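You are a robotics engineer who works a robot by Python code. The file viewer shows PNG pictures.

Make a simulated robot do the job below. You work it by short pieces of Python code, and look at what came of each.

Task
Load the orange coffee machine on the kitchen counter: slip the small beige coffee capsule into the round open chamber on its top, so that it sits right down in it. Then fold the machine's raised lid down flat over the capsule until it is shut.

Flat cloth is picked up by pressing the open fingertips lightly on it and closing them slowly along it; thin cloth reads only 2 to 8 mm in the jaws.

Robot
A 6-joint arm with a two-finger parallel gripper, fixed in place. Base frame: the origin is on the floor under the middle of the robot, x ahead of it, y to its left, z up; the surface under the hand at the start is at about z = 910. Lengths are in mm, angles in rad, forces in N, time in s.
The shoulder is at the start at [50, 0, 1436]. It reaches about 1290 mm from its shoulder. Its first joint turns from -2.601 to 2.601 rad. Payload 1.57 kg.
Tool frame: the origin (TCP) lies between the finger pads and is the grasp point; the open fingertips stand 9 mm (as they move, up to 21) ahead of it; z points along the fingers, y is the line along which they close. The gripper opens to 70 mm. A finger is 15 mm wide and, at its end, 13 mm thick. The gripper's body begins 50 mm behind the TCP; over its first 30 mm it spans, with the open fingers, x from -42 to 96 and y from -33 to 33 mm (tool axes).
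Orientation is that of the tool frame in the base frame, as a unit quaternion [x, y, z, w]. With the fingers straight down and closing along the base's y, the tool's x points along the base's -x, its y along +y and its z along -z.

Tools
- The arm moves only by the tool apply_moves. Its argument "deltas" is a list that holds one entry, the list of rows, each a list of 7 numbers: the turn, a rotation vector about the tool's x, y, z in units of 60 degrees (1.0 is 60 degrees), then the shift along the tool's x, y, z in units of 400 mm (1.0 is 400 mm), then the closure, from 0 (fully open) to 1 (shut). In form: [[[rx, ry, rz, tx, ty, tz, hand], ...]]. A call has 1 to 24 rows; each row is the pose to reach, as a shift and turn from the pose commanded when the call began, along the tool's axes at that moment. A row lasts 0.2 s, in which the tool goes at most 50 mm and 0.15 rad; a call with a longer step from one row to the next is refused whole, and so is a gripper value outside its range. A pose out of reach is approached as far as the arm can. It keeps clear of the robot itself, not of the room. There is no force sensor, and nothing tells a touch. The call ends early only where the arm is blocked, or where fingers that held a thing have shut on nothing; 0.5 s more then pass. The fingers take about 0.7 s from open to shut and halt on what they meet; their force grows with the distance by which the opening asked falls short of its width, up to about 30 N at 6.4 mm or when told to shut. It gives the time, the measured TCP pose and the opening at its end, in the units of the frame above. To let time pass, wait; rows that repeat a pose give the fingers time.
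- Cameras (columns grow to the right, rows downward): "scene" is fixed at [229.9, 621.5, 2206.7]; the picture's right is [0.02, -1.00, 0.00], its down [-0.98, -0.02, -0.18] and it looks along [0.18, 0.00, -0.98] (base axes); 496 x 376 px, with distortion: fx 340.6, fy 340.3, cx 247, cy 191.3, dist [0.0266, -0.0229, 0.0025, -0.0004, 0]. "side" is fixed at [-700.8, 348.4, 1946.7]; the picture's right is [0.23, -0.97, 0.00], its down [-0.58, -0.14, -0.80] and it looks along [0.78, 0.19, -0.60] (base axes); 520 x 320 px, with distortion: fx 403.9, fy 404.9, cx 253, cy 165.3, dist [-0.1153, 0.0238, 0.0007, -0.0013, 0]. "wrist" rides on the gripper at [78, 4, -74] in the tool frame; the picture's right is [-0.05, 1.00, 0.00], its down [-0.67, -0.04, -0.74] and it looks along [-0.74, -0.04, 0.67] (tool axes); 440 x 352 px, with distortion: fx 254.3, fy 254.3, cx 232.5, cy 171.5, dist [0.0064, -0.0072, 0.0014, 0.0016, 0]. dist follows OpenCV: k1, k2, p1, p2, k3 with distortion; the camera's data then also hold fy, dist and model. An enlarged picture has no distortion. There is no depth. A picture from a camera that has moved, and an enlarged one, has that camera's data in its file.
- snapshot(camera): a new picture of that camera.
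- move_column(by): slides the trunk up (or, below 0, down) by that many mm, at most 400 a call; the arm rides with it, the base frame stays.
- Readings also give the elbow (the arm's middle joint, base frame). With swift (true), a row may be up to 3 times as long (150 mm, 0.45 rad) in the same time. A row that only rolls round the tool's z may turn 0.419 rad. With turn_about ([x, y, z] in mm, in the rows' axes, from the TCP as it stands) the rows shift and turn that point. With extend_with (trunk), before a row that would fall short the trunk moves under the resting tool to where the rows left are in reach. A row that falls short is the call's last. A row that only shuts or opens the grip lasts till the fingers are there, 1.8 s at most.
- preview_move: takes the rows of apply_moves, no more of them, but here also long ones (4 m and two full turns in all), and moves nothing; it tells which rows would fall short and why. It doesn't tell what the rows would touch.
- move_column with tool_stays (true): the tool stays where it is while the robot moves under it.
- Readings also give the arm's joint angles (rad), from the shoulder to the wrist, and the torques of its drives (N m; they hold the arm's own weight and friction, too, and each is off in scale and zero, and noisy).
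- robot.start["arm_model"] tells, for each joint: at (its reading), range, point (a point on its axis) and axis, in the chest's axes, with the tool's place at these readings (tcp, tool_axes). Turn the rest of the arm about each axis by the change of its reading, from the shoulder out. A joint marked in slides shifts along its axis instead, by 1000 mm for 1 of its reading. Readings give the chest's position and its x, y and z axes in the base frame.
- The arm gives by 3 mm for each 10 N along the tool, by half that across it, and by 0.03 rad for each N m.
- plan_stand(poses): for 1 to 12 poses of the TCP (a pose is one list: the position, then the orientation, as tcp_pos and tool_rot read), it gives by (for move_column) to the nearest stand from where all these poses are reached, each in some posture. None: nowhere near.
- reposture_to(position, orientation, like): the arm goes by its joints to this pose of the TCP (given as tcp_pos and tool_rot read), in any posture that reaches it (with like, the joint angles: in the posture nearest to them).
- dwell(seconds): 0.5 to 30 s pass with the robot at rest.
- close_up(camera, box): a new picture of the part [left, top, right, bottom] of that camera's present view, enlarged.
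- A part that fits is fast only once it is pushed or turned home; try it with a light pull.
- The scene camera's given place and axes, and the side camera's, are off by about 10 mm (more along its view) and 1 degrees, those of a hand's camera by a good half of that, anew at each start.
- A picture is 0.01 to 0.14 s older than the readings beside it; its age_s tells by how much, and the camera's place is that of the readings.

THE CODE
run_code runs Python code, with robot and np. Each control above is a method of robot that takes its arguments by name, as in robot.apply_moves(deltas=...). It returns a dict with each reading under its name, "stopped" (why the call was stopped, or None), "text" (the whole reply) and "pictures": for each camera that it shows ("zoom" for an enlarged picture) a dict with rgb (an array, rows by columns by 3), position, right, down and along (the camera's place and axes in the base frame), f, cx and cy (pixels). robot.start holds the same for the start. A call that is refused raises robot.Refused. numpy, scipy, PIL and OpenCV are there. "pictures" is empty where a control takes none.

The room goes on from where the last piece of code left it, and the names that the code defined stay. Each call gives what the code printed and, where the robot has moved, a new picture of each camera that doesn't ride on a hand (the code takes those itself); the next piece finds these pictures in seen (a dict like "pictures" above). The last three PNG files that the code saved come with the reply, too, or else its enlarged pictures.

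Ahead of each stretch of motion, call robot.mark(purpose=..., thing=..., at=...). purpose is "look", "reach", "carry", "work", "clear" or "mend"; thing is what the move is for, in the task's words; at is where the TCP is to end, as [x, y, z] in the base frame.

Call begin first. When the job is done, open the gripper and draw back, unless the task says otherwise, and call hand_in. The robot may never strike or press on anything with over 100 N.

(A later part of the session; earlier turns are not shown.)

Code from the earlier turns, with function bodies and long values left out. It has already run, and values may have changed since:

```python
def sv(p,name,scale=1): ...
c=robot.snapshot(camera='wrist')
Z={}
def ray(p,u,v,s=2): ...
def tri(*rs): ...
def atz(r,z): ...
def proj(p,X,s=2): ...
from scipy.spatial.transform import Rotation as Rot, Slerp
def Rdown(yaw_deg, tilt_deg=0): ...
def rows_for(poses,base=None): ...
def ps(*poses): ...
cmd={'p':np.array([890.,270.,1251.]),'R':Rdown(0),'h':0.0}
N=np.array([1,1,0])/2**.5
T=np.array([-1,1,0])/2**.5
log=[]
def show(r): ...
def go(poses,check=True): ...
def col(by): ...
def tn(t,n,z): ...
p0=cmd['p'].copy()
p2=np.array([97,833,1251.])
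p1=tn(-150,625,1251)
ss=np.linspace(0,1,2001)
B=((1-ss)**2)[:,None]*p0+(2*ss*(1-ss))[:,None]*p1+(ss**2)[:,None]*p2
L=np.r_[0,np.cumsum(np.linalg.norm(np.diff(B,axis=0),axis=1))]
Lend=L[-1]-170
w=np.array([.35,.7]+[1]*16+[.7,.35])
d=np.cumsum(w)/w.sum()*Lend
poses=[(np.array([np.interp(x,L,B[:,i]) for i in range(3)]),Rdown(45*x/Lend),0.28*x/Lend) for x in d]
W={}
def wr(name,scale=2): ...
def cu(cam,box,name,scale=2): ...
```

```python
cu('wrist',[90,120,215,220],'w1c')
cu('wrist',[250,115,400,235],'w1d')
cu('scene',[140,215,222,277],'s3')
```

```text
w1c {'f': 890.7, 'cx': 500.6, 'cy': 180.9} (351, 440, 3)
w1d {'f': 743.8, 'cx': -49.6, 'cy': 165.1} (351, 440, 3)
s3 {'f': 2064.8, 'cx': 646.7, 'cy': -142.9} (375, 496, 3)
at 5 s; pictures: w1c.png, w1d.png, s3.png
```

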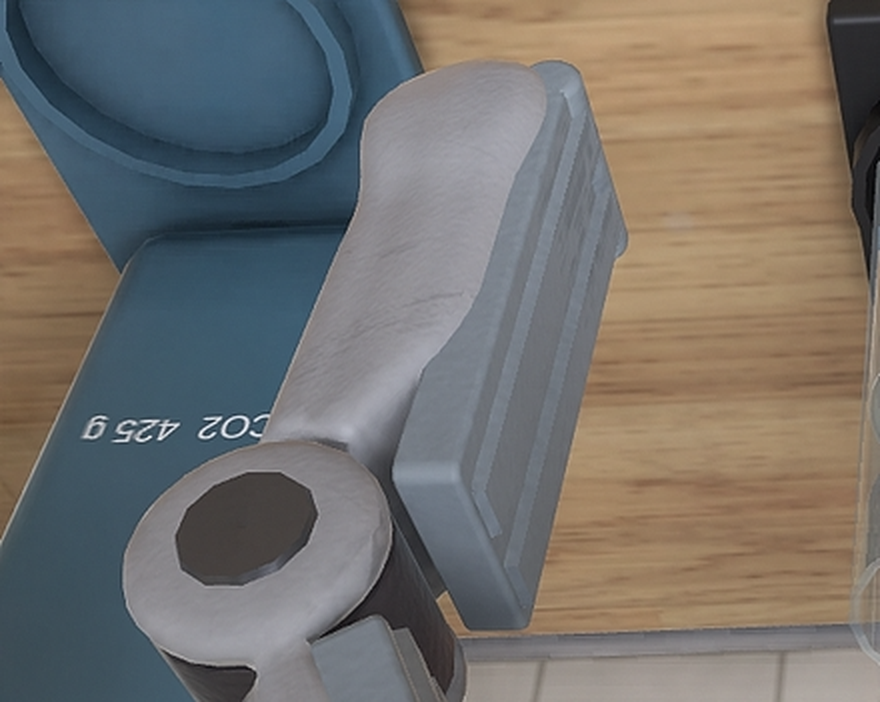

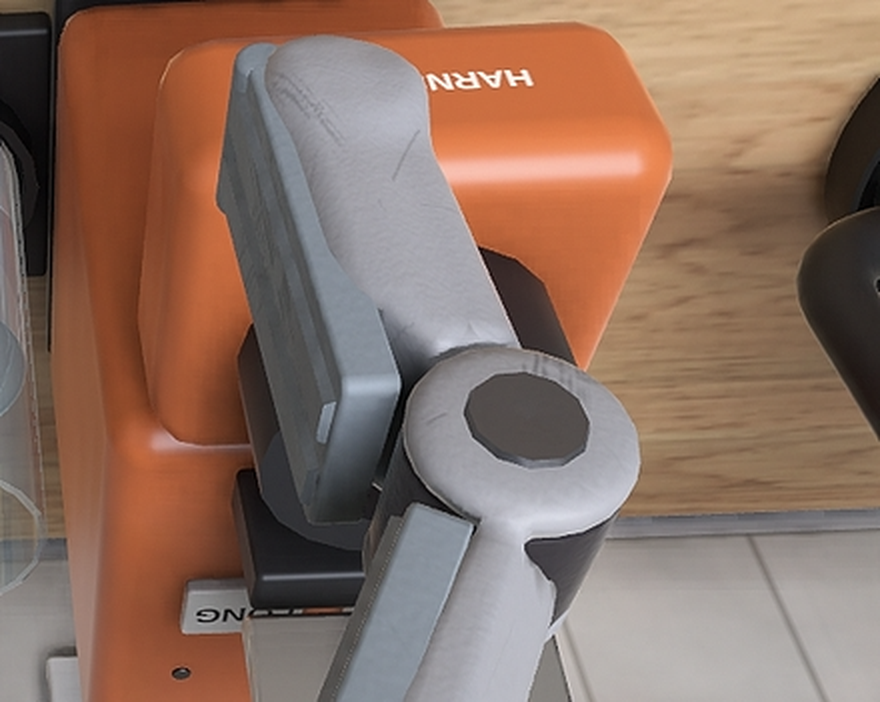

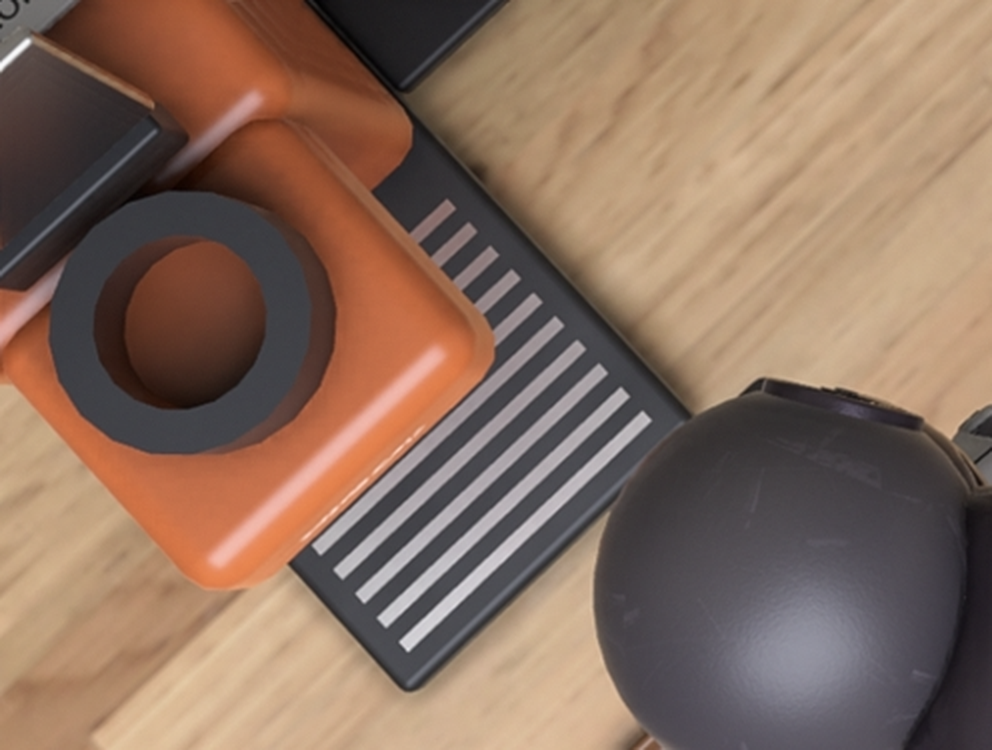

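```python
import cv2
from scipy.optimize import least_squares
rd0=(np.array(robot.start['tcp_pos']),Rot.from_quat(robot.start['tool_rot']))
Z['c']=c['pictures']['wrist'];Z['c']['cam']='wrist';Z['c']['scale']=1
for k in ('c','sg0','dg0'): Z[k]['read']=rd0;Z[k]['cmd']=(np.array([890.,270,1251]),Rdown(0))
Z['w1']=W['w1'];Z['w1']['cam']='wrist';Z['w1']['read']=Z['w1a']['read']
def Rcam(p):
    M=np.c_[p['right'],p['down'],p['along']];return Rot.from_matrix(M)
for k in ('c','w1'):
    p=Z[k];print(p['read'][1].inv().apply(p['position']-p['read'][0]),(p['read'][1].inv()*Rcam(p)).as_rotvec())
mount_p=Z['c']['read'][1].inv().apply(Z['c']['position']-Z['c']['read'][0]);mount_R=Z['c']['read'][1].inv()*Rcam(Z['c'])
def norm_uv(p,u,v):
    s=p.get('scale',2);u=(u+.5)/s-.5;v=(v+.5)/s-.5
    if 'dist' in p:
        K=np.array([[p['f'],0,p['cx']],[0,p['fy'],p['cy']],[0,0,1]])
        return cv2.undistortPoints(np.array([[[u,v]]],float),K,np.array(p['dist'],float))[0,0]
    return np.array([(u-p['cx'])/p['f'],(v-p['cy'])/p['f']])
OBS={
'st1L':[('s3',404,647),('d3',408,558),('w1a',779,182),('s2',281,129)],
'st1R':[('s3',646,417),('d3',725,431),('w1a',393,206)],
'st10R':[('s3',449,204),('d3',605,257),('w1a',381,499),('s1',799,386)],
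'st10L':[('d3',299,372),('w1a',710,482)],
'st5L':[('s3',317,549),('d3',358,473),('w1a',745,327)],
'st5R':[('s3',559,322),('d3',671,352),('w1a',388,347)],
'dot':[('s1',315,41),('w1d',181,673)],
'knot':[('s4',891,469),('w1b',207,206)],
'plank':[('s4',688,632,4),('d4',516,513,4),('w1b',437,88,4)],
'ring':[('s4',575,402,2),('d4',458.5,320,2)],
'H':[('d3',398,71),('w1d',531,78),('d1',546,558),('w1a',822,633)],
'cham':[('s1',530,503),('d1',529,346),('s3',180,322)],
'caps':[('s2',438,421),('d2',346,333)],
'lidL':[('s1',168,408,3),('d1',355,106,3),('w1',718,568,3)],
'lidR':[('s1',380,218,3),('d1',525,57,3)],
}
TOBS={'70':[('c',1,377,204),('sg0',1,294,490),('dg0',1,320,517),('c',-1,91,213),('sg0',-1,656,498),('dg0',-1,536,539)],
'51':[('w1d',1,527,417),('dg1',1,460,501),('w1c',-1,246,526)]}
TW={'70':69.7,'51':51.3}
def pk(p): return tuple(p['read'][0])
def bundle(verbose=True):
    global SOL,campose,LM,toolpose
    names=list(OBS);tn_=list(TOBS)
    used={o[0] for v in OBS.values() for o in v if Z[o[0]]['cam']=='wrist'}|{o[0] for v in TOBS.values() for o in v}
    pks=sorted({pk(Z[u]) for u in used})
    i0=18+6*len(pks);i1=i0+3*len(names)
    def tp(x,p):
        if pk(p) not in pks: return p['read']
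        j=18+6*pks.index(pk(p));return p['read'][0]+x[j:j+3],Rot.from_rotvec(x[j+3:j+6]*1e-3)*p['read'][1]
    def cp(x,p):
        if p['cam']=='wrist':
            t,R=tp(x,p);return t+R.apply(mount_p+x[12:15]),R*mount_R*Rot.from_rotvec(x[15:18]*1e-3)
        j=0 if p['cam']=='scene' else 6
        R=Rcam(p);return p['position']+R.apply(x[j:j+3]),R*Rot.from_rotvec(x[j+3:j+6]*1e-3)
    x0=np.zeros(i1+2+len(tn_))
    nuv={}
    for i,n in enumerate(names):
        rs=[]
        for o in OBS[n]:
            p=Z[o[0]];t,R=cp(x0,p);nuv[o]=norm_uv(p,o[1],o[2]);d=R.apply([*nuv[o],1]);rs.append((t,d/np.linalg.norm(d)))
        x0[i0+3*i:i0+3*i+3]=tri(*rs)[0]
    for n in tn_:
        for o in TOBS[n]: nuv[o]=norm_uv(Z[o[0]],o[2],o[3])
    x0[i1:i1+2]=[10,10];x0[i1+2:]=-20
    allp={o[0] for v in OBS.values() for o in v}|used
    def res(x,lab=None):
        C={k:cp(x,Z[k]) for k in allp};C={k:(t,R.as_matrix()) for k,(t,R) in C.items()}
        r=[x[0:3]/[7,7,14],x[3:6]/12,x[6:9]/[7,7,14],x[9:12]/12,x[12:15]/5,x[15:18]/8]
        for j in range(len(pks)): r+=[x[18+6*j:21+6*j]/0.5,x[21+6*j:24+6*j]/2.0]
        def e(X,k,o,sig,n):
            t,M=C[k];q=(X-t)@M;p=Z[k];d=(q[:2]/q[2]-nuv[o])*p['f']*p.get('scale',2)
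            if lab is not None: lab.append((n,k,d.round(1)))
            return d/sig
        for i,n in enumerate(names):
            for o in OBS[n]: r.append(e(x[i0+3*i:i0+3*i+3],o[0],o,o[3] if len(o)>3 else 1.5,n))
        for i,n in enumerate(tn_):
            for o in TOBS[n]:
                t,R=tp(x,Z[o[0]]);X=t+R.apply([x[i1],o[1]*(x[i1+1]+TW[n]/2),x[i1+2+i]])
                r.append(e(X,o[0],o,1.5 if Z[o[0]]['cam']!='wrist' else max(1,Z[o[0]]['f']*Z[o[0]].get('scale',2)/500),n))
        return np.concatenate(r)
    s=least_squares(res,x0,loss='soft_l1',f_scale=2);x=s.x;SOL=x
    sd=np.sqrt(np.diag(np.linalg.inv(s.jac.T@s.jac)))
    LM={n:x[i0+3*i:i0+3*i+3] for i,n in enumerate(names)}
    campose=lambda p:cp(x,p);toolpose=lambda p:tp(x,p)
    np.set_printoptions(precision=1,suppress=True)
    print('cost',s.cost,'n',len(s.fun)-len(x));print('scene',x[:6],'side',x[6:12],'\nwrist',x[12:18],sd[12:18])
    for j,k in enumerate(pks): print(' pose',np.array(k),x[18+6*j:24+6*j])
    for i,n in enumerate(names): print(n,LM[n],sd[i0+3*i:i0+3*i+3])
    print('pins',x[i1:],sd[i1:])
    lab=[];res(x,lab);print([l for l in lab if np.abs(l[2]).max()>2.5])
bundle()
```

```text
[ 77.443   5.4   -71.545] [-0.645 -0.68   1.518]
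[ 77.456   4.041 -72.84 ] [-0.643 -0.677  1.522]
cost 80.35077470446494 n 53
scene [ 3.7 -2.1 -8.3 -2.3  3.3 -3.9] side [-3.7  3.2  6.3  2.5 -0.  -2.3] 
wrist [ 1.4 -1.4 -0.6  7.9  3.2  4.6] [3.5 0.4 4.4 4.7 3.5 2.2]
 pose [ 214.3  710.5 1250.4] [-0.  -0.  -0.  -0.   0.6  0.1]
 pose [ 889.7  270.  1251.1] [ 0.   0.   0.   0.2  0.  -0.2]
st1L [175.6 881.9 929.8] [3.2 3.9 5.6]
st1R [246.3 811.7 929.8] [3.3 3.5 5.6]
st10R [309.8 875.7 929. ] [3.6 3.7 5.7]
st10L [238.6 945.  930.5] [3.5 4.2 5.8]
st5L [204.  910.1 929.7] [3.4 4.  5.7]
st5R [274.3 839.9 929.6] [3.5 3.6 5.7]
dot [ 388.6  976.  1109.1] [3.6 3.6 5.3]
knot [524.3 592.2 907.5] [3.7 2.5 5.7]
plank [466.9 652.  911.7] [4.2 3.5 6.2]
ring [539.5 694.1 928.3] [4.1 2.7 5.8]
H [ 210.6  878.2 1085.5] [3.1 3.6 5.1]
cham [ 265.2  901.2 1139.7] [3.2 3.4 5. ]
caps [ 92.6 827.9 942. ] [3.  3.8 5.5]
lidL [ 283.4  966.4 1224.5] [3.3 3.5 5. ]
lidR [ 329.5  919.3 1225.1] [3.3 3.3 5.1]
pins [ 10.8  10.7 -26.4 -19.2] [3.8 0.3 4.5 4.5]
[('plank', 's4', array([14.,  4.])), ('plank', 'd4', array([11.4,  1.2])), ('plank', 'w1b', array([ 34.8, 115.2]))]
at 5 s; pictures: none, as the robot has not moved
```

```python
OBS['plank']=[('s4',688,632,4),('d4',516,513,4),('w1b',492,217,4)]
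bundle()
def line(p1,R1=None,h1=None,n=6):
    p0=cmd['p'];R0=cmd['R'];h0=cmd['h'];R1=R0 if R1 is None else R1;h1=h0 if h1 is None else h1
    sl=Slerp([0,1],Rot.concatenate([R0,R1]));out=[]
    for i in range(1,n+1):
        s=i/n;s=0.5*s+0.5*(3*s*s-2*s**3)
        out.append((p0+(np.array(p1,float)-p0)*s,sl(min(s,1)),h0+(h1-h0)*s))
    return out
tgt=[LM['caps'][0],LM['caps'][1],1251]
robot.mark(purpose='reach',thing='coffee capsule',at=[float(tgt[0]),float(tgt[1]),950])
r=go(line(tgt,n=6))
Z['w2']=wr('w2');Z['w2']['cam']='wrist';Z['w2']['read']=(np.array(r['tcp_pos']),Rot.from_quat(r['tool_rot']))
```

```text
cost 4.941978292302584 n 53
scene [ 3.2 -2.8 -7.4 -3.2  4.3 -3.7] side [-3.7  4.   7.8  3.1  0.2 -2.5] 
wrist [ 2.4 -1.2 -1.   7.3  1.1  5.2] [3.5 0.4 4.4 4.6 3.4 2.2]
 pose [ 214.3  710.5 1250.4] [-0.  -0.  -0.   0.1  0.6 -0.1]
 pose [ 889.7  270.  1251.1] [ 0.   0.   0.   0.2  0.  -0.2]
st1L [175.6 881.  930.6] [3.2 3.9 5.6]
st1R [246.1 810.8 930.6] [3.3 3.5 5.6]
st10R [309.6 874.7 929.7] [3.6 3.7 5.7]
st10L [238.7 944.1 931. ] [3.5 4.1 5.7]
st5L [204.  909.2 930.4] [3.3 4.  5.6]
st5R [274.1 839.  930.3] [3.4 3.6 5.6]
dot [ 388.5  974.9 1109.7] [3.6 3.5 5.3]
knot [523.5 591.1 908.6] [3.7 2.5 5.6]
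plank [468.2 656.3 910.7] [4.1 2.8 6. ]
ring [538.8 693.4 929.4] [4.1 2.7 5.8]
H [ 210.4  877.3 1086.1] [3.1 3.6 5.1]
cham [ 265.3  900.4 1139.8] [3.2 3.4 5. ]
caps [ 92.7 827.1 942.7] [3.  3.8 5.5]
lidL [ 283.5  965.6 1224.6] [3.3 3.5 5. ]
lidR [ 329.6  918.6 1225. ] [3.4 3.3 5.1]
pins [ 12.   10.7 -26.9 -19.7] [3.8 0.3 4.5 4.5]
[]
time: 6.2
tcp_pos: [91.4, 827.5, 1249.4]
tool_rot: [-0.382, 0.924, -0.001, 0.004]
grip_width: 51.3
joint angles: [-1.522, 0.0, 0.161, 0.187, -0.005, -1.569, 0.738]
joint torques: [-0.47, -0.03, 0.15, 0.19, 0.07, 0.07, 0.02]
elbow: [83.3, 727.4, 1434.1]
joints allow a turn about the tool's z of: [2.269, -3.665]
trunk travel left (down, up): [-931.0, 39.0]
chest position: [-1.4, 0.1, 1435.1]
chest axes: [[1.0, 0.0, 0.0003], [0.0, 1.0, -0.0001], [-0.0003, 0.0001, 1.0]]
stopped: None | cmd [  92.7  827.1 1251. ] diff [-1.3  0.4 -1.6]
{'position': array([  33.7,  775.6, 1323. ]), 'right': array([-0.7,  0.7, -0. ]), 'down': array([0.5, 0.4, 0.7]), 'along': array([ 0.6,  0.5, -0.7]), 'f': 254.3, 'cx': 232.5, 'cy': 171.5, 'fy': 254.3, 'dist': array([ 0., -0.,  0.,  0.,  0.]), 'model': 'radial', 'age_s': 0.119}
at 6 s; pictures: scene, side, w2.png
```

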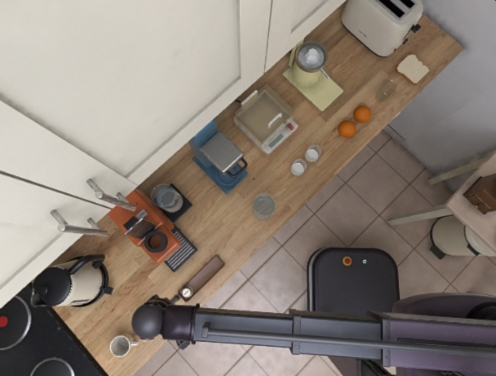

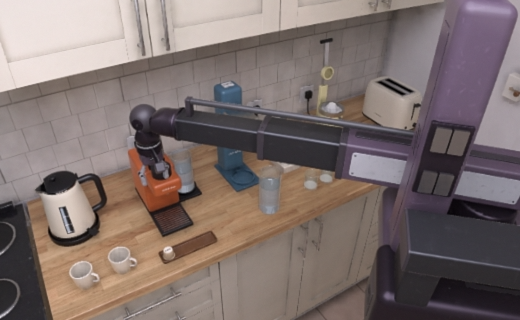

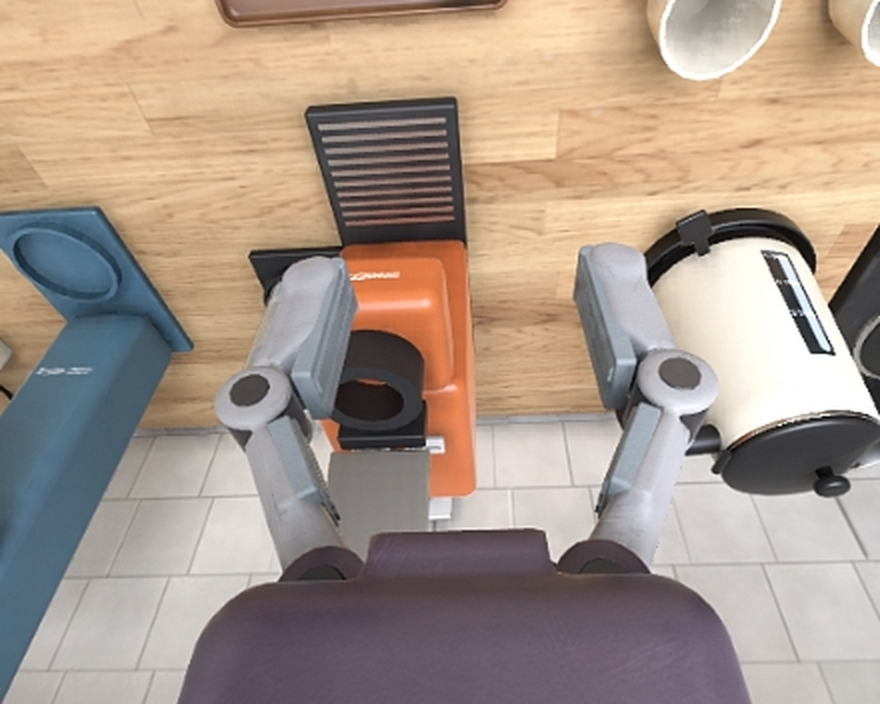

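```python
cu('wrist',[125,40,260,148],'w2a')
cu('wrist',[125,160,260,268],'w2b')
cu('side',[110,135,196,188],'dg2')
```

```text
w2a {'f': 823.8, 'cx': 350.1, 'cy': 426.9} (351, 440, 3)
w2b {'f': 827.1, 'cx': 350.1, 'cy': 37.4} (351, 440, 3)
dg2 {'f': 2389.9, 'cx': 857.9, 'cy': 183.2} (321, 520, 3)
at 6 s; pictures: w2a.png, w2b.png, dg2.png
```

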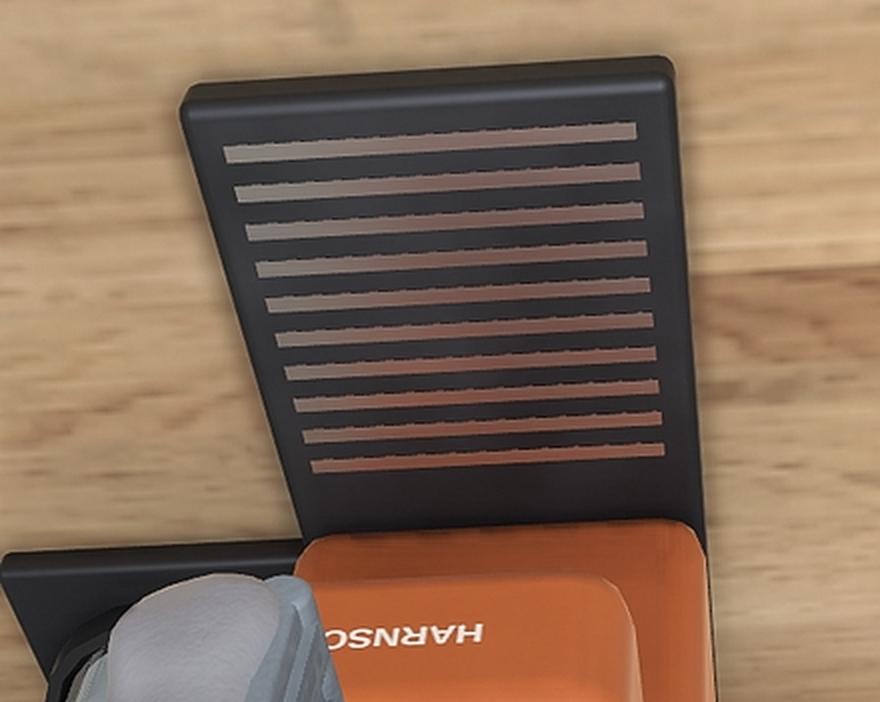

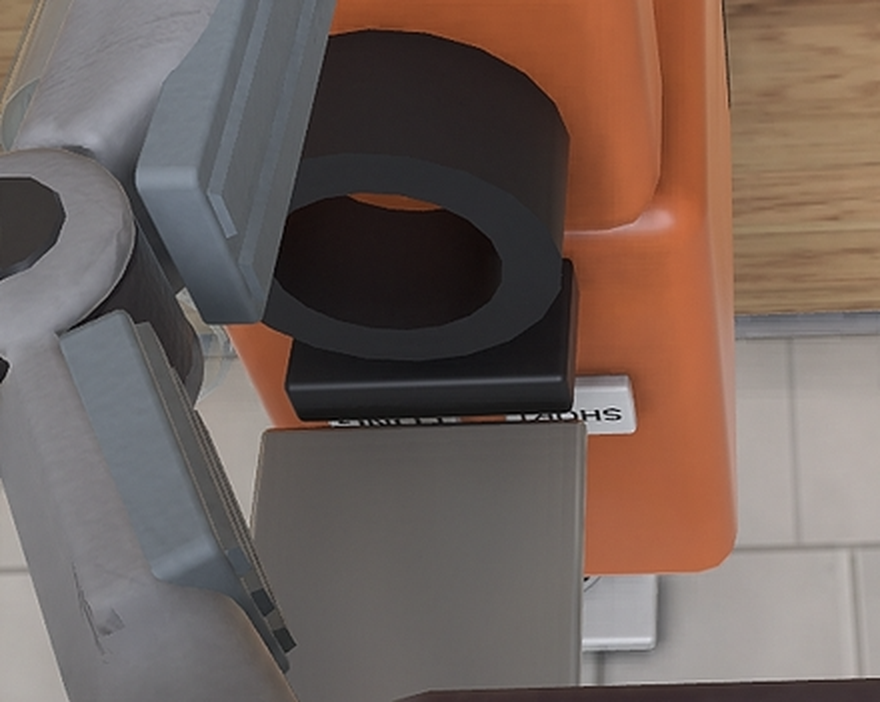

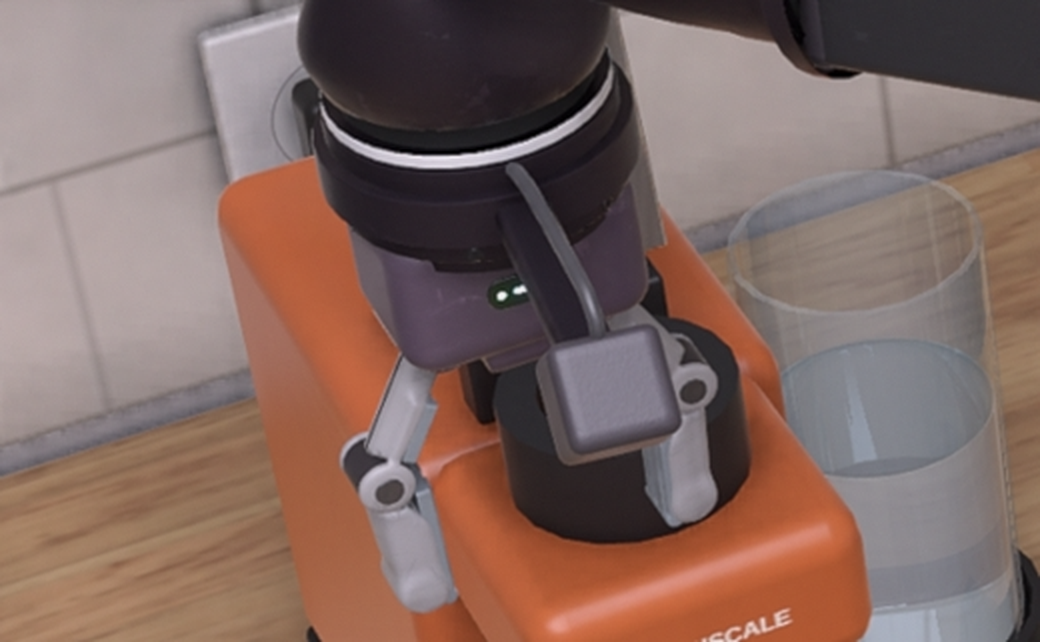

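```python
for n,o in {'st1L':('w2a',636,131),'st1R':('w2a',225,154),'st10L':('w2a',664,449),'st10R':('w2a',312,467),'st5L':('w2a',650,285),'st5R':('w2a',267,305),'H':('w2a',481,632),'cham':('w2b',389,264,3)}.items(): OBS[n].append(o)
TOBS['51']+=[('dg2',1,390,491),('dg2',-1,693,391)]
bundle()
r=col(-255)
def wr(name):
    p=robot.snapshot(camera='wrist')['pictures']['wrist'];p['cmd']=(cmd['p'].copy(),cmd['R']);p['cam']='wrist';p['read']=(np.array(log[-1][2]['tcp_pos']),Rot.from_quat(log[-1][2]['tool_rot']));Z[name]=p;sv(p,name+'.png',2);return p
wr('w3')
cu('wrist',[150,30,310,158],'w3a')
cu('side',[122,205,218,264],'dg3')
```

```text
cost 9.250827822960503 n 73
scene [ 0.9 -3.2 -8.9 -3.5  5.5 -3.5] side [-2.5  4.5  4.   2.8 -1.  -3.1] 
wrist [ 1.5 -1.3 -0.7  9.2  2.6  5.7] [3.  0.3 4.3 4.4 2.8 1.9]
 pose [  91.4  827.5 1249.4] [ 0.3 -0.   0.3 -0.1  0.8 -0.2]
 pose [ 214.3  710.5 1250.4] [-0.4 -0.  -0.4  0.3 -0.  -0.1]
 pose [ 889.7  270.  1251.1] [ 0.1  0.   0.1  0.2  0.1 -0.2]
st1L [175.2 882.5 928.1] [2.9 2.9 5.1]
st1R [245.8 811.9 928.2] [3.  2.6 5. ]
st10R [309.5 876.  927.6] [3.2 2.7 5.2]
st10L [238.5 946.  928.4] [3.2 3.  5.2]
st5L [203.6 910.9 927.8] [3.  2.9 5.1]
st5R [274.  840.2 928.1] [3.1 2.7 5.1]
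dot [ 388.8  976.6 1107.9] [3.2 2.6 5.1]
knot [524.1 591.7 906.2] [3.3 2.1 5.2]
plank [468.5 657.  908.6] [3.6 2.3 5.5]
ring [539.3 694.2 927.5] [3.5 2.2 5.3]
H [ 210.4  879.  1084. ] [2.7 2.6 4.8]
cham [ 265.2  902.3 1137.7] [2.8 2.5 4.8]
caps [ 92.  828.4 940.2] [2.7 2.9 5. ]
lidL [ 283.6  967.5 1223.2] [3.  2.6 4.9]
lidR [ 329.7  920.4 1223.8] [3.  2.4 5. ]
pins [ 10.8  10.9 -26.3 -19. ] [3.2 0.2 4.4 4.4]
[('cham', 'w2b', array([-4. ,  0.5]))]
time: 9.4
tcp_pos: [91.6, 825.6, 994.0]
tool_rot: [-0.382, 0.924, 0.0, 0.002]
grip_width: 51.3
joint angles: [-1.52, 0.0, 0.161, 0.187, -0.002, -1.567, 0.738]
joint torques: [-0.3, -0.05, 0.32, 0.06, 0.02, -0.03, 0.01]
elbow: [87.1, 728.0, 1180.6]
trunk travel left (down, up): [-676.0, 294.0]
chest position: [-0.8, 0.6, 1180.7]
chest axes: [[1.0, 0.0, 0.0002], [0.0, 1.0, -0.0001], [-0.0002, 0.0001, 1.0]]
stopped: None | cmd [ 92.7 827.1 996. ] diff [-1.1 -1.5 -2. ]
w3a {'f': 695.2, 'cx': 227.2, 'cy': 387.6} (351, 440, 3)
dg3 {'f': 2138.9, 'cx': 705.6, 'cy': -209.8} (321, 520, 3)
at 9 s; pictures: scene, side, w3.png, w3a.png, dg3.png
```

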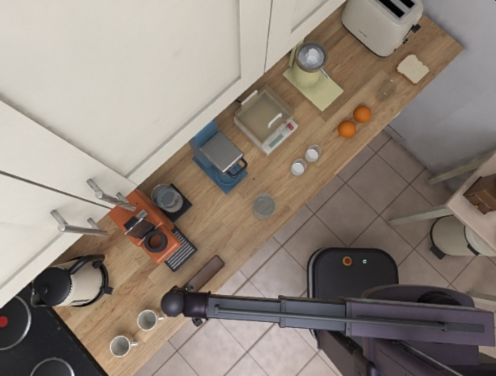

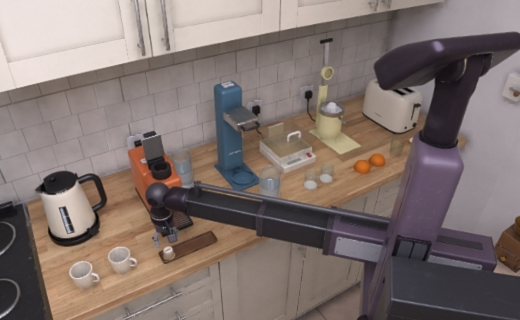

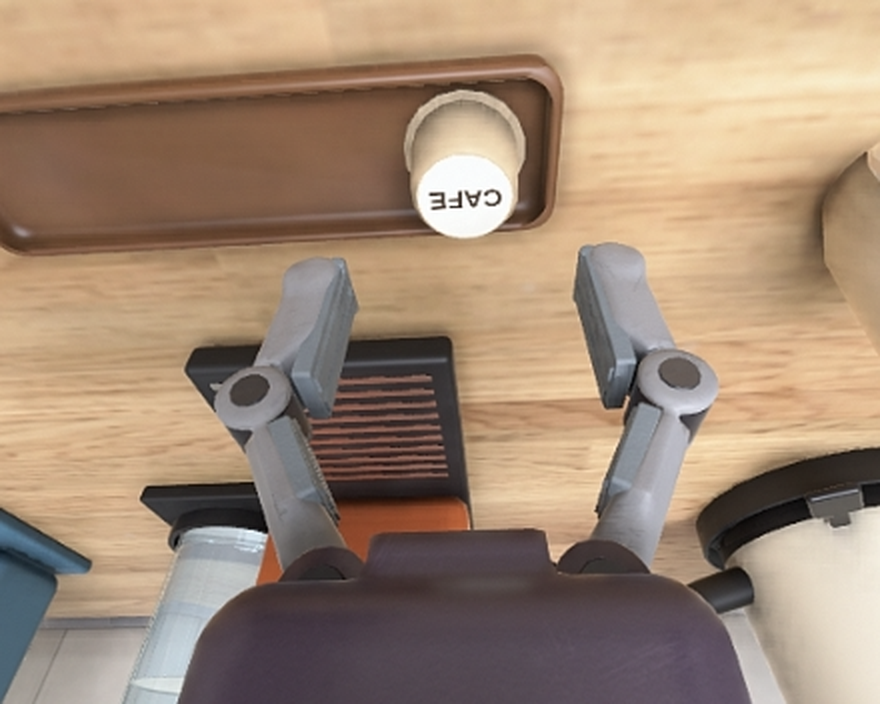

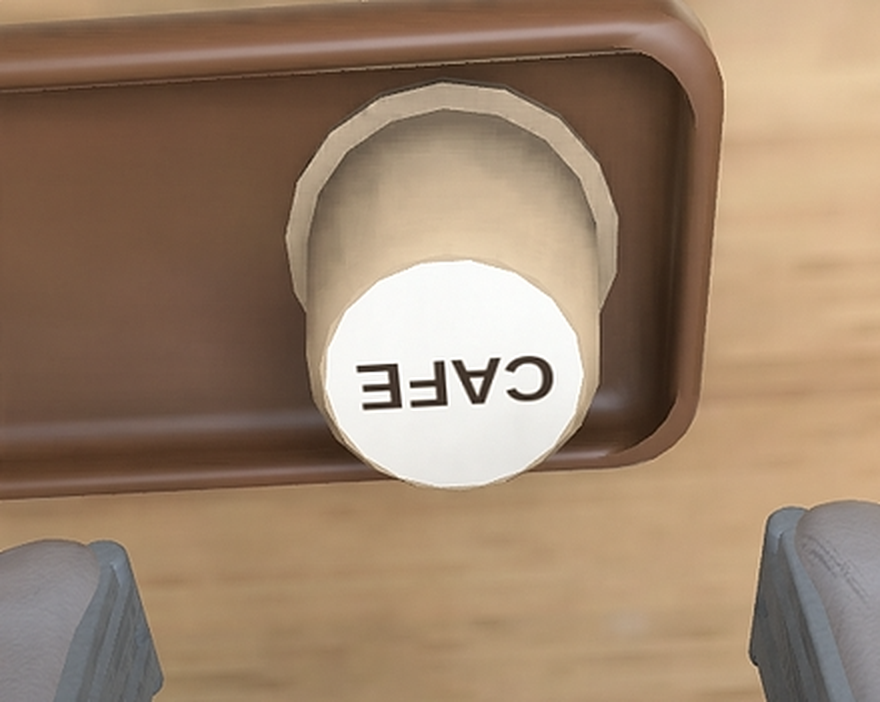

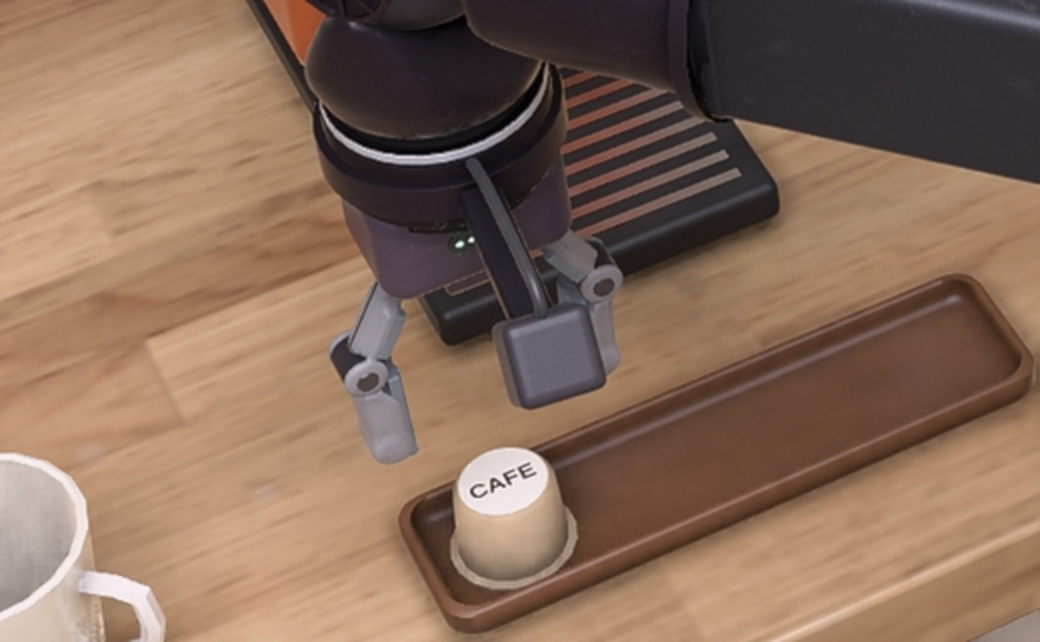

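```python
OBS['caps']+=[('w3a',455,382),('dg3',503,481)]
OBS['st1L']+=[('w3',431,378,2)];OBS['st10L']+=[('w3',447,474,2)];OBS['st1R']+=[('dg3',739,172)]
OBS['plank2']=[('dg3',147,341,3),('w2',558,112,3),('d3',60,622,4)]
TOBS['51']+=[('dg3',1,368,381),('dg3',-1,604,287)]
bundle()
def wray(k,u,v):
    p=Z[k];t,R=campose(p);d=R.apply([*norm_uv(p,u,v),1]);return t,d/np.linalg.norm(d)
def tray_(k,u,v):
    o,d=wray(k,u,v);t,R=toolpose(Z[k]);return R.inv().apply(o-t),R.inv().apply(d)
def aty(r,y): o,d=r;return o+d*(y-o[1])/d[1]
for k,s,pp in [('w1c',-1,[(576,66),(630,245),(462,470),(530,630)]),('w1d',1,[(238,48),(215,207),(340,385),(310,523)])]:
    print([aty(tray_(k,*q),s*51.3/2) for q in pp])
def circ(pts):
    pts=np.array(pts)[:,:2];A=np.c_[2*pts,np.ones(len(pts))];s=np.linalg.lstsq(A,(pts**2).sum(1),rcond=None)[0];c=s[:2];r=np.sqrt(s[2]+c@c);return c,round(2*r,1),round(np.std(np.linalg.norm(pts-c,axis=1)),2)
t,R=toolpose(Z['w3']);print('caps in tool',R.inv().apply(LM['caps']-t))
zt=LM['caps'][2]
print('label',circ([atz(wray('w3a',*q),zt) for q in [(326,375),(584,372),(455,260),(455,487),(365,290),(548,290),(545,455),(368,457)]]))
for z in (908,910,912,914,916):
    print(z,'flange',circ([atz(wray('w3a',*q),z) for q in [(286,237),(297,180),(330,130),(381,97),(443,83),(505,91),(561,119),(602,165),(618,221),(613,280),(297,295)]]),
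      circ([atz(wray('w3a',*q),z) for q in [(319,194),(347,151),(391,122),(445,110),(498,117),(547,143),(581,182)]]))
for z in (1134,1137,1140):
    print(z,'inner',circ([atz(wray('s1',*q),z) for q in [(444,503),(616,503),(530,417),(530,590)]]),circ([atz(wray('w2b',*q),z) for q in [(502,270),(380,192),(400,330),(288,215),(278,280),(470,222),(470,315)]]),circ([atz(wray('d1',*q),z) for q in [(470,352),(588,340),(530,311),(528,381)]]))
for z in (1098,1102,1106,1110):
    print(z,'floor',circ([atz(wray('w2b',*q),z) for q in [(330,36),(385,30),(440,37),(490,53),(530,78),(557,107),(570,142)]]),circ([atz(wray('d1',*q),z) for q in [(453,428),(475,453),(530,463),(590,447),(627,410)]]))
```

```text
cost 30.0417581101046 n 90
scene [-3.  -4.8 -6.7 -5.2  9.6 -4.2] side [-4.5  0.4  4.  -1.4  1.1 -6.7] 
wrist [ 0.7 -1.2  0.8 14.1  1.7  4.6] [2.9 0.3 4.2 3.  2.5 1.8]
 pose [  91.4  827.5 1249.4] [ 0.3 -0.3 -0.  -0.1  0.9 -0.5]
 pose [ 91.6 825.6 994. ] [-0.2  0.6  0.4  0.4  0.1  0.4]
 pose [ 214.3  710.5 1250.4] [-0.2 -0.3 -0.7 -0.5 -0.4  0.1]
 pose [ 889.7  270.  1251.1] [ 0.1 -0.   0.2 -0.1  0.1  0.1]
st1L [175.  881.4 924.2] [2.6 2.4 4.5]
st1R [245.7 810.7 924.6] [2.7 2.2 4.5]
st10R [309.5 874.9 923.6] [2.8 2.3 4.5]
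st10L [238.5 945.1 923.9] [2.8 2.5 4.6]
st5L [203.5 909.9 923.8] [2.7 2.5 4.5]
st5R [273.9 839.  924.3] [2.7 2.3 4.5]
dot [ 389.1  976.2 1103.9] [3.  2.3 4.5]
knot [523.9 590.1 903.8] [3.  1.7 4.7]
plank [468.5 655.5 905.4] [3.3 2.  5. ]
ring [539.4 692.9 923.7] [3.2 1.8 4.7]
H [ 210.6  878.5 1080.7] [2.5 2.2 4.4]
cham [ 265.4  902.  1134.3] [2.6 2.2 4.4]
caps [ 91.9 827.3 936.8] [2.4 2.4 4.4]
lidL [ 284.   967.6 1219.6] [2.8 2.3 4.6]
lidR [ 330.1  920.4 1220.2] [2.9 2.2 4.7]
plank2 [ 95.1 942.1 964.6] [6.  4.8 8.2]
pins [ 10.2  10.9 -24.5 -17.1] [3.  0.2 4.3 4.3]
[('cham', 'w2b', array([-4.2, -0. ])), ('plank2', 'w2', array([26.4,  6.5])), ('plank2', 'd3', array([2.9, 0.2]))]
[array([ 10.4, -25.6,  18. ]), array([ -5.4, -25.6,  18.4]), array([ 11.9, -25.7, -15.6]), array([ -1.6, -25.6, -15.8])]
[array([10.4, 25.6, 18.2]), array([-5.8, 25.6, 18.6]), array([ 13. ,  25.6, -16.4]), array([  0.5,  25.6, -17.1])]
caps in tool [-0.9  0.5 57.6]
label (array([ 91.8, 827.2]), np.float64(26.9), np.float64(0.1))
908 flange (array([ 92.6, 827.7]), np.float64(39.4), np.float64(0.13)) (array([ 93.1, 828. ]), np.float64(34.6), np.float64(0.06))
910 flange (array([ 91.8, 827. ]), np.float64(38.9), np.float64(0.13)) (array([ 92.3, 827.3]), np.float64(34.1), np.float64(0.06))
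912 flange (array([ 91.1, 826.3]), np.float64(38.4), np.float64(0.13)) (array([ 91.5, 826.7]), np.float64(33.7), np.float64(0.06))
914 flange (array([ 90.3, 825.6]), np.float64(37.9), np.float64(0.13)) (array([ 90.8, 826. ]), np.float64(33.3), np.float64(0.06))
916 flange (array([ 89.5, 824.9]), np.float64(37.4), np.float64(0.13)) (array([ 90. , 825.3]), np.float64(32.8), np.float64(0.06))
1134 inner (array([265.5, 901.9]), np.float64(44.4), np.float64(0.01)) (array([265.9, 902.5]), np.float64(44.5), np.float64(0.16)) (array([266.5, 902.4]), np.float64(43.9), np.float64(0.14))
1137 inner (array([265.4, 901.2]), np.float64(44.2), np.float64(0.01)) (array([262.1, 900.4]), np.float64(43.8), np.float64(0.16)) (array([262.9, 900.4]), np.float64(43.7), np.float64(0.14))
1140 inner (array([265.3, 900.4]), np.float64(44.1), np.float64(0.01)) (array([258.4, 898.3]), np.float64(43.1), np.float64(0.15)) (array([259.4, 898.3]), np.float64(43.6), np.float64(0.14))
1098 floor (array([272.2, 906.2]), np.float64(68.8), np.float64(0.06)) (array([273.5, 906.2]), np.float64(66.9), np.float64(0.22))
1102 floor (array([267.9, 903.8]), np.float64(67.6), np.float64(0.06)) (array([268.9, 903.6]), np.float64(66.6), np.float64(0.22))
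1106 floor (array([263.5, 901.5]), np.float64(66.3), np.float64(0.06)) (array([264.3, 901. ]), np.float64(66.2), np.float64(0.22))
1110 floor (array([259.2, 899.1]), np.float64(65.1), np.float64(0.06)) (array([259.7, 898.4]), np.float64(65.9), np.float64(0.22))
at 9 s; pictures: none, as the robot has not moved
```

```python
del OBS['plank2']
import inspect
PADS=[('w1c',576,66,(8,-25.65)),('w1c',630,245,(-8,-25.65)),('w1d',238,48,(8,25.65)),('w1d',215,207,(-8,25.65))]
def bundle(verbose=True):
    global SOL,campose,LM,toolpose
    names=list(OBS);tn_=list(TOBS)
    used={o[0] for v in OBS.values() for o in v if Z[o[0]]['cam']=='wrist'}|{o[0] for v in TOBS.values() for o in v}
    pks=sorted({pk(Z[u]) for u in used})
    i0=18+6*len(pks);i1=i0+3*len(names)
    def tp(x,p):
        if pk(p) not in pks: return p['read']
        j=18+6*pks.index(pk(p));return p['read'][0]+x[j:j+3],Rot.from_rotvec(x[j+3:j+6]*1e-3)*p['read'][1]
    def cp(x,p):
        if p['cam']=='wrist':
            t,R=tp(x,p);return t+R.apply(mount_p+x[12:15]),R*mount_R*Rot.from_rotvec(x[15:18]*1e-3)
        j=0 if p['cam']=='scene' else 6
        R=Rcam(p);return p['position']+R.apply(x[j:j+3]),R*Rot.from_rotvec(x[j+3:j+6]*1e-3)
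    x0=np.zeros(i1+2+len(tn_));nuv={}
    for i,n in enumerate(names):
        rs=[]
        for o in OBS[n]:
            p=Z[o[0]];t,R=cp(x0,p);nuv[o]=norm_uv(p,o[1],o[2]);d=R.apply([*nuv[o],1]);rs.append((t,d/np.linalg.norm(d)))
        x0[i0+3*i:i0+3*i+3]=tri(*rs)[0]
    for n in tn_:
        for o in TOBS[n]: nuv[o]=norm_uv(Z[o[0]],o[2],o[3])
    for o in PADS: nuv[o]=norm_uv(Z[o[0]],o[1],o[2])
    x0[i1:i1+2]=[10,10];x0[i1+2:]=-20
    allp={o[0] for v in OBS.values() for o in v}|used
    def res(x,lab=None):
        C={k:cp(x,Z[k]) for k in allp};C={k:(t,R.as_matrix()) for k,(t,R) in C.items()}
        r=[x[0:3]/[7,7,14],x[3:6]/12,x[6:9]/[7,7,14],x[9:12]/12,x[12:15]/5,x[15:18]/8,[(x[i1+2]+26.3)/0.7]]
        for j in range(len(pks)): r+=[x[18+6*j:21+6*j]/0.8,x[21+6*j:24+6*j]/3.0]
        def e(X,k,o,sig,n):
            t,M=C[k];q=(X-t)@M;p=Z[k];d=(q[:2]/q[2]-nuv[o])*p['f']*p.get('scale',2)
            if lab is not None: lab.append((n,k,d.round(1)))
            return d/sig
        for i,n in enumerate(names):
            for o in OBS[n]: r.append(e(x[i0+3*i:i0+3*i+3],o[0],o,o[3] if len(o)>3 else 1.5,n))
        for i,n in enumerate(tn_):
            for o in TOBS[n]:
                t,R=tp(x,Z[o[0]]);X=t+R.apply([x[i1],o[1]*(x[i1+1]+TW[n]/2),x[i1+2+i]])
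                r.append(e(X,o[0],o,1.5 if Z[o[0]]['cam']!='wrist' else max(1,Z[o[0]]['f']*Z[o[0]].get('scale',2)/500),n))
        for o in PADS:
            t,R=tp(x,Z[o[0]]);r.append(e(t+R.apply([*o[3],16.4]),o[0],o,14,'pad'))
        return np.concatenate(r)
    s=least_squares(res,x0,loss='soft_l1',f_scale=2);x=s.x;SOL=x
    sd=np.sqrt(np.diag(np.linalg.inv(s.jac.T@s.jac)))
    LM={n:x[i0+3*i:i0+3*i+3] for i,n in enumerate(names)}
    campose=lambda p:cp(x,p);toolpose=lambda p:tp(x,p)
    print('cost',s.cost,'n',len(s.fun)-len(x));print('scene',x[:6],'side',x[6:12],'\nwrist',x[12:18],sd[12:18])
    for j,k in enumerate(pks): print(' pose',np.array(k),x[18+6*j:24+6*j])
    for i,n in enumerate(names): print(n,LM[n],sd[i0+3*i:i0+3*i+3])
    print('pins',x[i1:],sd[i1:])
    lab=[];res(x,lab);print([l for l in lab if np.abs(l[2]).max()>2.5])
bundle()
for k,s,pp in [('w1c',-1,[(576,66),(630,245),(462,470),(530,630)]),('w1d',1,[(238,48),(215,207),(340,385),(310,523)])]:
    print([aty(tray_(k,*q),s*51.3/2) for q in pp])
t,R=toolpose(Z['w3']);print('caps in tool',R.inv().apply(LM['caps']-t),LM['caps']-t)
```

```text
cost 11.59184425417578 n 96
scene [-1.6 -5.  -9.9 -3.2  7.2 -3.2] side [-4.4  1.6  3.1  1.5  0.3 -4.4] 
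wrist [-1.3 -1.2 -0.9 10.5  1.7  4.9] [0.8 0.3 0.7 3.5 2.9 1.9]
 pose [  91.4  827.5 1249.4] [ 0.3 -0.4 -0.2 -0.4  1.5 -0.5]
 pose [ 91.6 825.6 994. ] [-0.2  0.9  0.7  0.5  0.1  0.5]
 pose [ 214.3  710.5 1250.4] [-0.4 -0.6 -0.9 -0.2 -0.1 -0.4]
 pose [ 889.7  270.  1251.1] [ 0.2  0.1  0.4  0.1  0.1 -0.2]
st1L [177.2 883.6 926.2] [1.1 1.2 1.5]
st1R [248.  812.9 926.5] [1.1 1.1 1.5]
st10R [311.9 877.1 925.8] [1.2 1.2 1.5]
st10L [240.8 947.4 926.3] [1.3 1.4 1.7]
st5L [205.7 912.1 925.9] [1.1 1.3 1.6]
st5R [276.2 841.2 926.3] [1.2 1.2 1.5]
dot [ 391.3  978.1 1106.5] [1.3 1.1 1.5]
knot [526.6 591.9 905.3] [1.4 1.2 2.1]
plank [471.  657.4 907.2] [1.9 1.3 2.6]
ring [542.  694.7 925.9] [1.5 1.2 1.9]
H [ 212.5  880.3 1082.8] [1.  1.  1.2]
cham [ 267.3  903.7 1136.6] [1.2 1.  1.3]
caps [ 93.9 829.5 938.5] [1.  1.1 1.6]
lidL [ 285.8  969.2 1222.2] [1.4 1.3 1.7]
lidR [ 332.   921.9 1222.9] [1.5 1.2 2. ]
pins [  8.   10.9 -26.3 -19. ] [0.8 0.2 0.6 0.7]
[('cham', 'w2b', array([-4.2,  0.3])), ('pad', 'w1c', array([0.9, 3.4]))]
[array([  8.1, -25.6,  16. ]), array([ -7.7, -25.6,  16.4]), array([  9.7, -25.6, -17.5]), array([ -3.8, -25.6, -17.8])]
[array([ 8.2, 25.6, 16.3]), array([-8.1, 25.6, 16.6]), array([ 10.8,  25.6, -18.3]), array([ -1.6,  25.6, -19.1])]
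caps in tool [-3.6  0.5 56.2] [  2.4   3.  -56.1]
at 9 s; pictures: none, as the robot has not moved
```

```python
robot.mark(purpose='reach',thing='coffee capsule',at=[94,829.5,950])
r=col(-45)
pg=cmd['p']+[2.2,2.8,0]
r=go([(cmd['p']*0.3+pg*0.7,cmd['R'],0.36),(pg,cmd['R'],0.45),(pg,cmd['R'],0.54),(pg,cmd['R'],0.64)])
wr('w4')
cu('wrist',[170,75,295,175],'w4a')
cu('side',[128,218,214,271],'dg4')
```

```text
time: 10.5
tcp_pos: [92.0, 826.0, 949.1]
tool_rot: [-0.382, 0.924, 0.001, 0.003]
grip_width: 51.3
joint angles: [-1.52, 0.0, 0.161, 0.187, -0.003, -1.567, 0.738]
joint torques: [-0.32, -0.04, 0.13, -0.12, 0.0, -0.02, 0.0]
elbow: [88.3, 729.1, 1135.9]
trunk travel left (down, up): [-631.0, 339.0]
chest position: [-0.2, 0.2, 1135.6]
chest axes: [[1.0, 0.0, 0.0002], [0.0, 1.0, 0.0], [-0.0002, 0.0, 1.0]]
stopped: None | cmd [ 92.7 827.1 951. ] diff [-0.7 -1.1 -1.9]
time: 11.8
tcp_pos: [93.9, 829.9, 949.9]
tool_rot: [-0.382, 0.924, 0.0, 0.003]
grip_width: 32.1
joint angles: [-1.518, 0.0, 0.162, 0.188, -0.003, -1.569, 0.737]
joint torques: [-0.76, -0.08, 0.28, 0.27, 0.0, 0.01, 0.02]
elbow: [90.5, 727.6, 1135.4]
joints allow a turn about the tool's z of: [2.269, -3.665]
trunk travel left (down, up): [-631.0, 339.0]
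chest position: [-0.2, 0.3, 1135.8]
chest axes: [[1.0, 0.0, 0.0002], [0.0, 1.0, -0.0001], [-0.0002, 0.0001, 1.0]]
stopped: None | cmd [ 94.9 829.9 951. ] diff [-1.   0.  -1.1]
w4a {'f': 890.7, 'cx': 220.4, 'cy': 338.3} (351, 440, 3)
dg4 {'f': 2377.9, 'cx': 749.3, 'cy': -310.5} (321, 520, 3)
at 12 s; pictures: scene, side, w4.png, w4a.png, dg4.png
```

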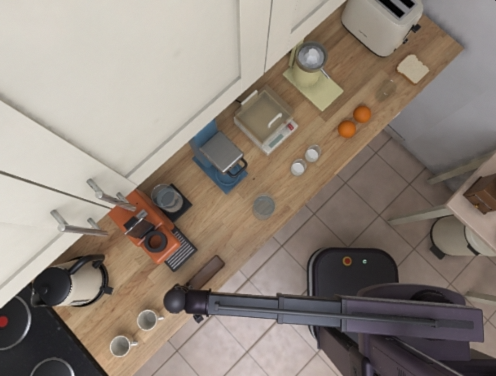

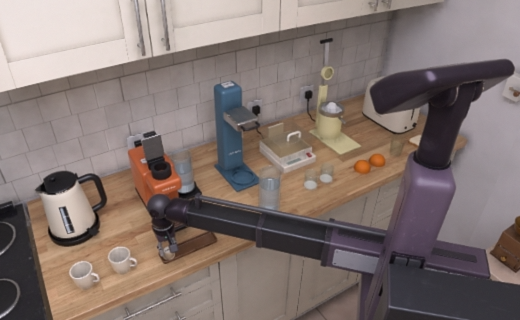

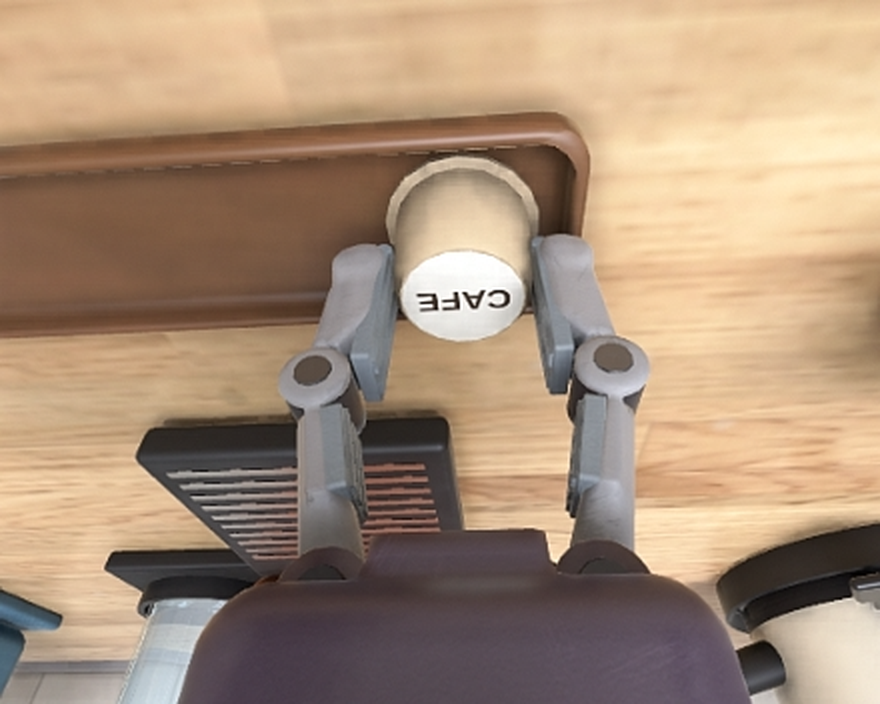

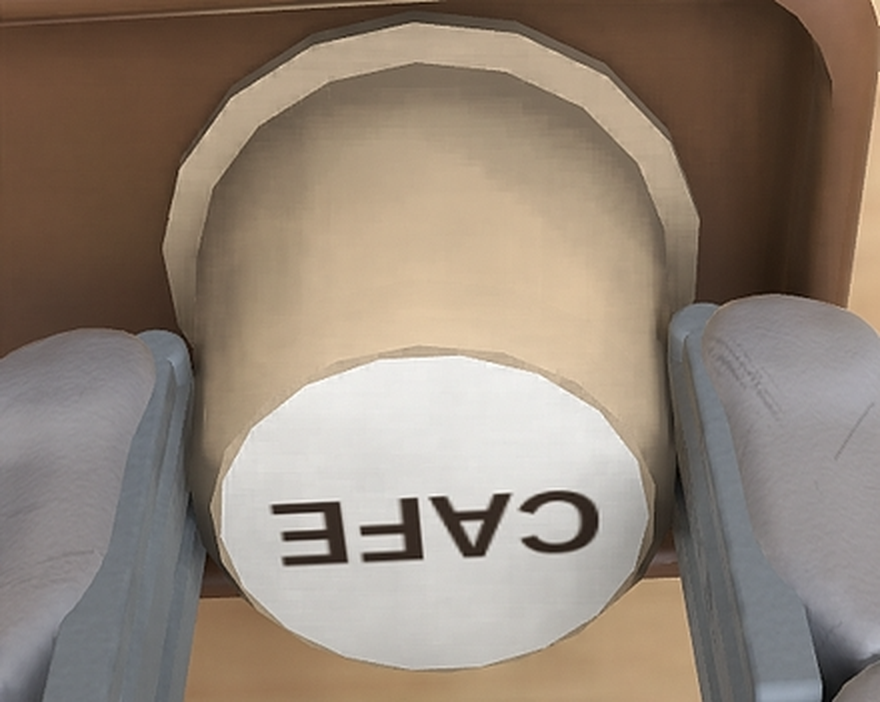

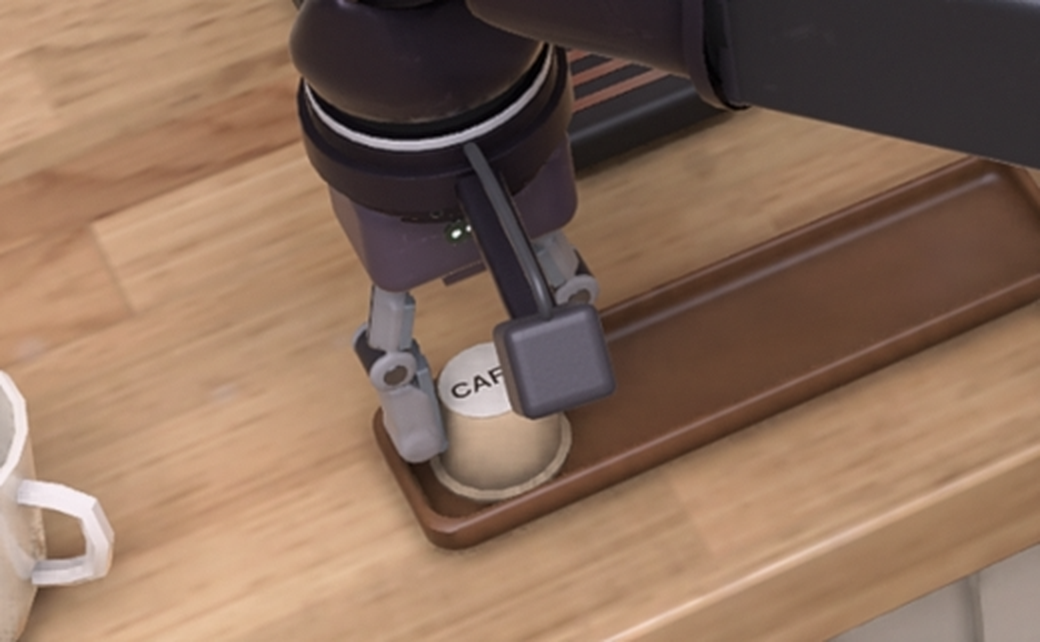

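```python
robot.mark(purpose='carry',thing='coffee capsule',at=[267.5,903.7,1159])
r=col(243)
wr('w5')
cu('wrist',[170,75,295,175],'w5a')
cu('side',[112,158,198,211],'dg5')
```

```text
time: 15.1
tcp_pos: [93.8, 829.7, 1193.0]
tool_rot: [-0.382, 0.924, 0.0, 0.003]
grip_width: 32.1
joint angles: [-1.518, 0.0, 0.162, 0.188, -0.003, -1.569, 0.737]
joint torques: [-0.26, -0.05, 0.1, 0.1, 0.0, -0.07, 0.0]
elbow: [91.0, 729.8, 1381.2]
trunk travel left (down, up): [-874.0, 96.0]
chest position: [-1.7, 0.1, 1378.7]
chest axes: [[1.0, 0.0, 0.0003], [0.0, 1.0, -0.0002], [-0.0003, 0.0002, 1.0]]
stopped: None | cmd [  94.9  829.9 1194. ] diff [-1.1 -0.2 -1. ]
w5a {'f': 890.7, 'cx': 220.4, 'cy': 338.3} (351, 440, 3)
dg5 {'f': 2387.5, 'cx': 845.4, 'cy': 45.9} (321, 520, 3)
at 15 s; pictures: scene, side, w5.png, w5a.png, dg5.png
```

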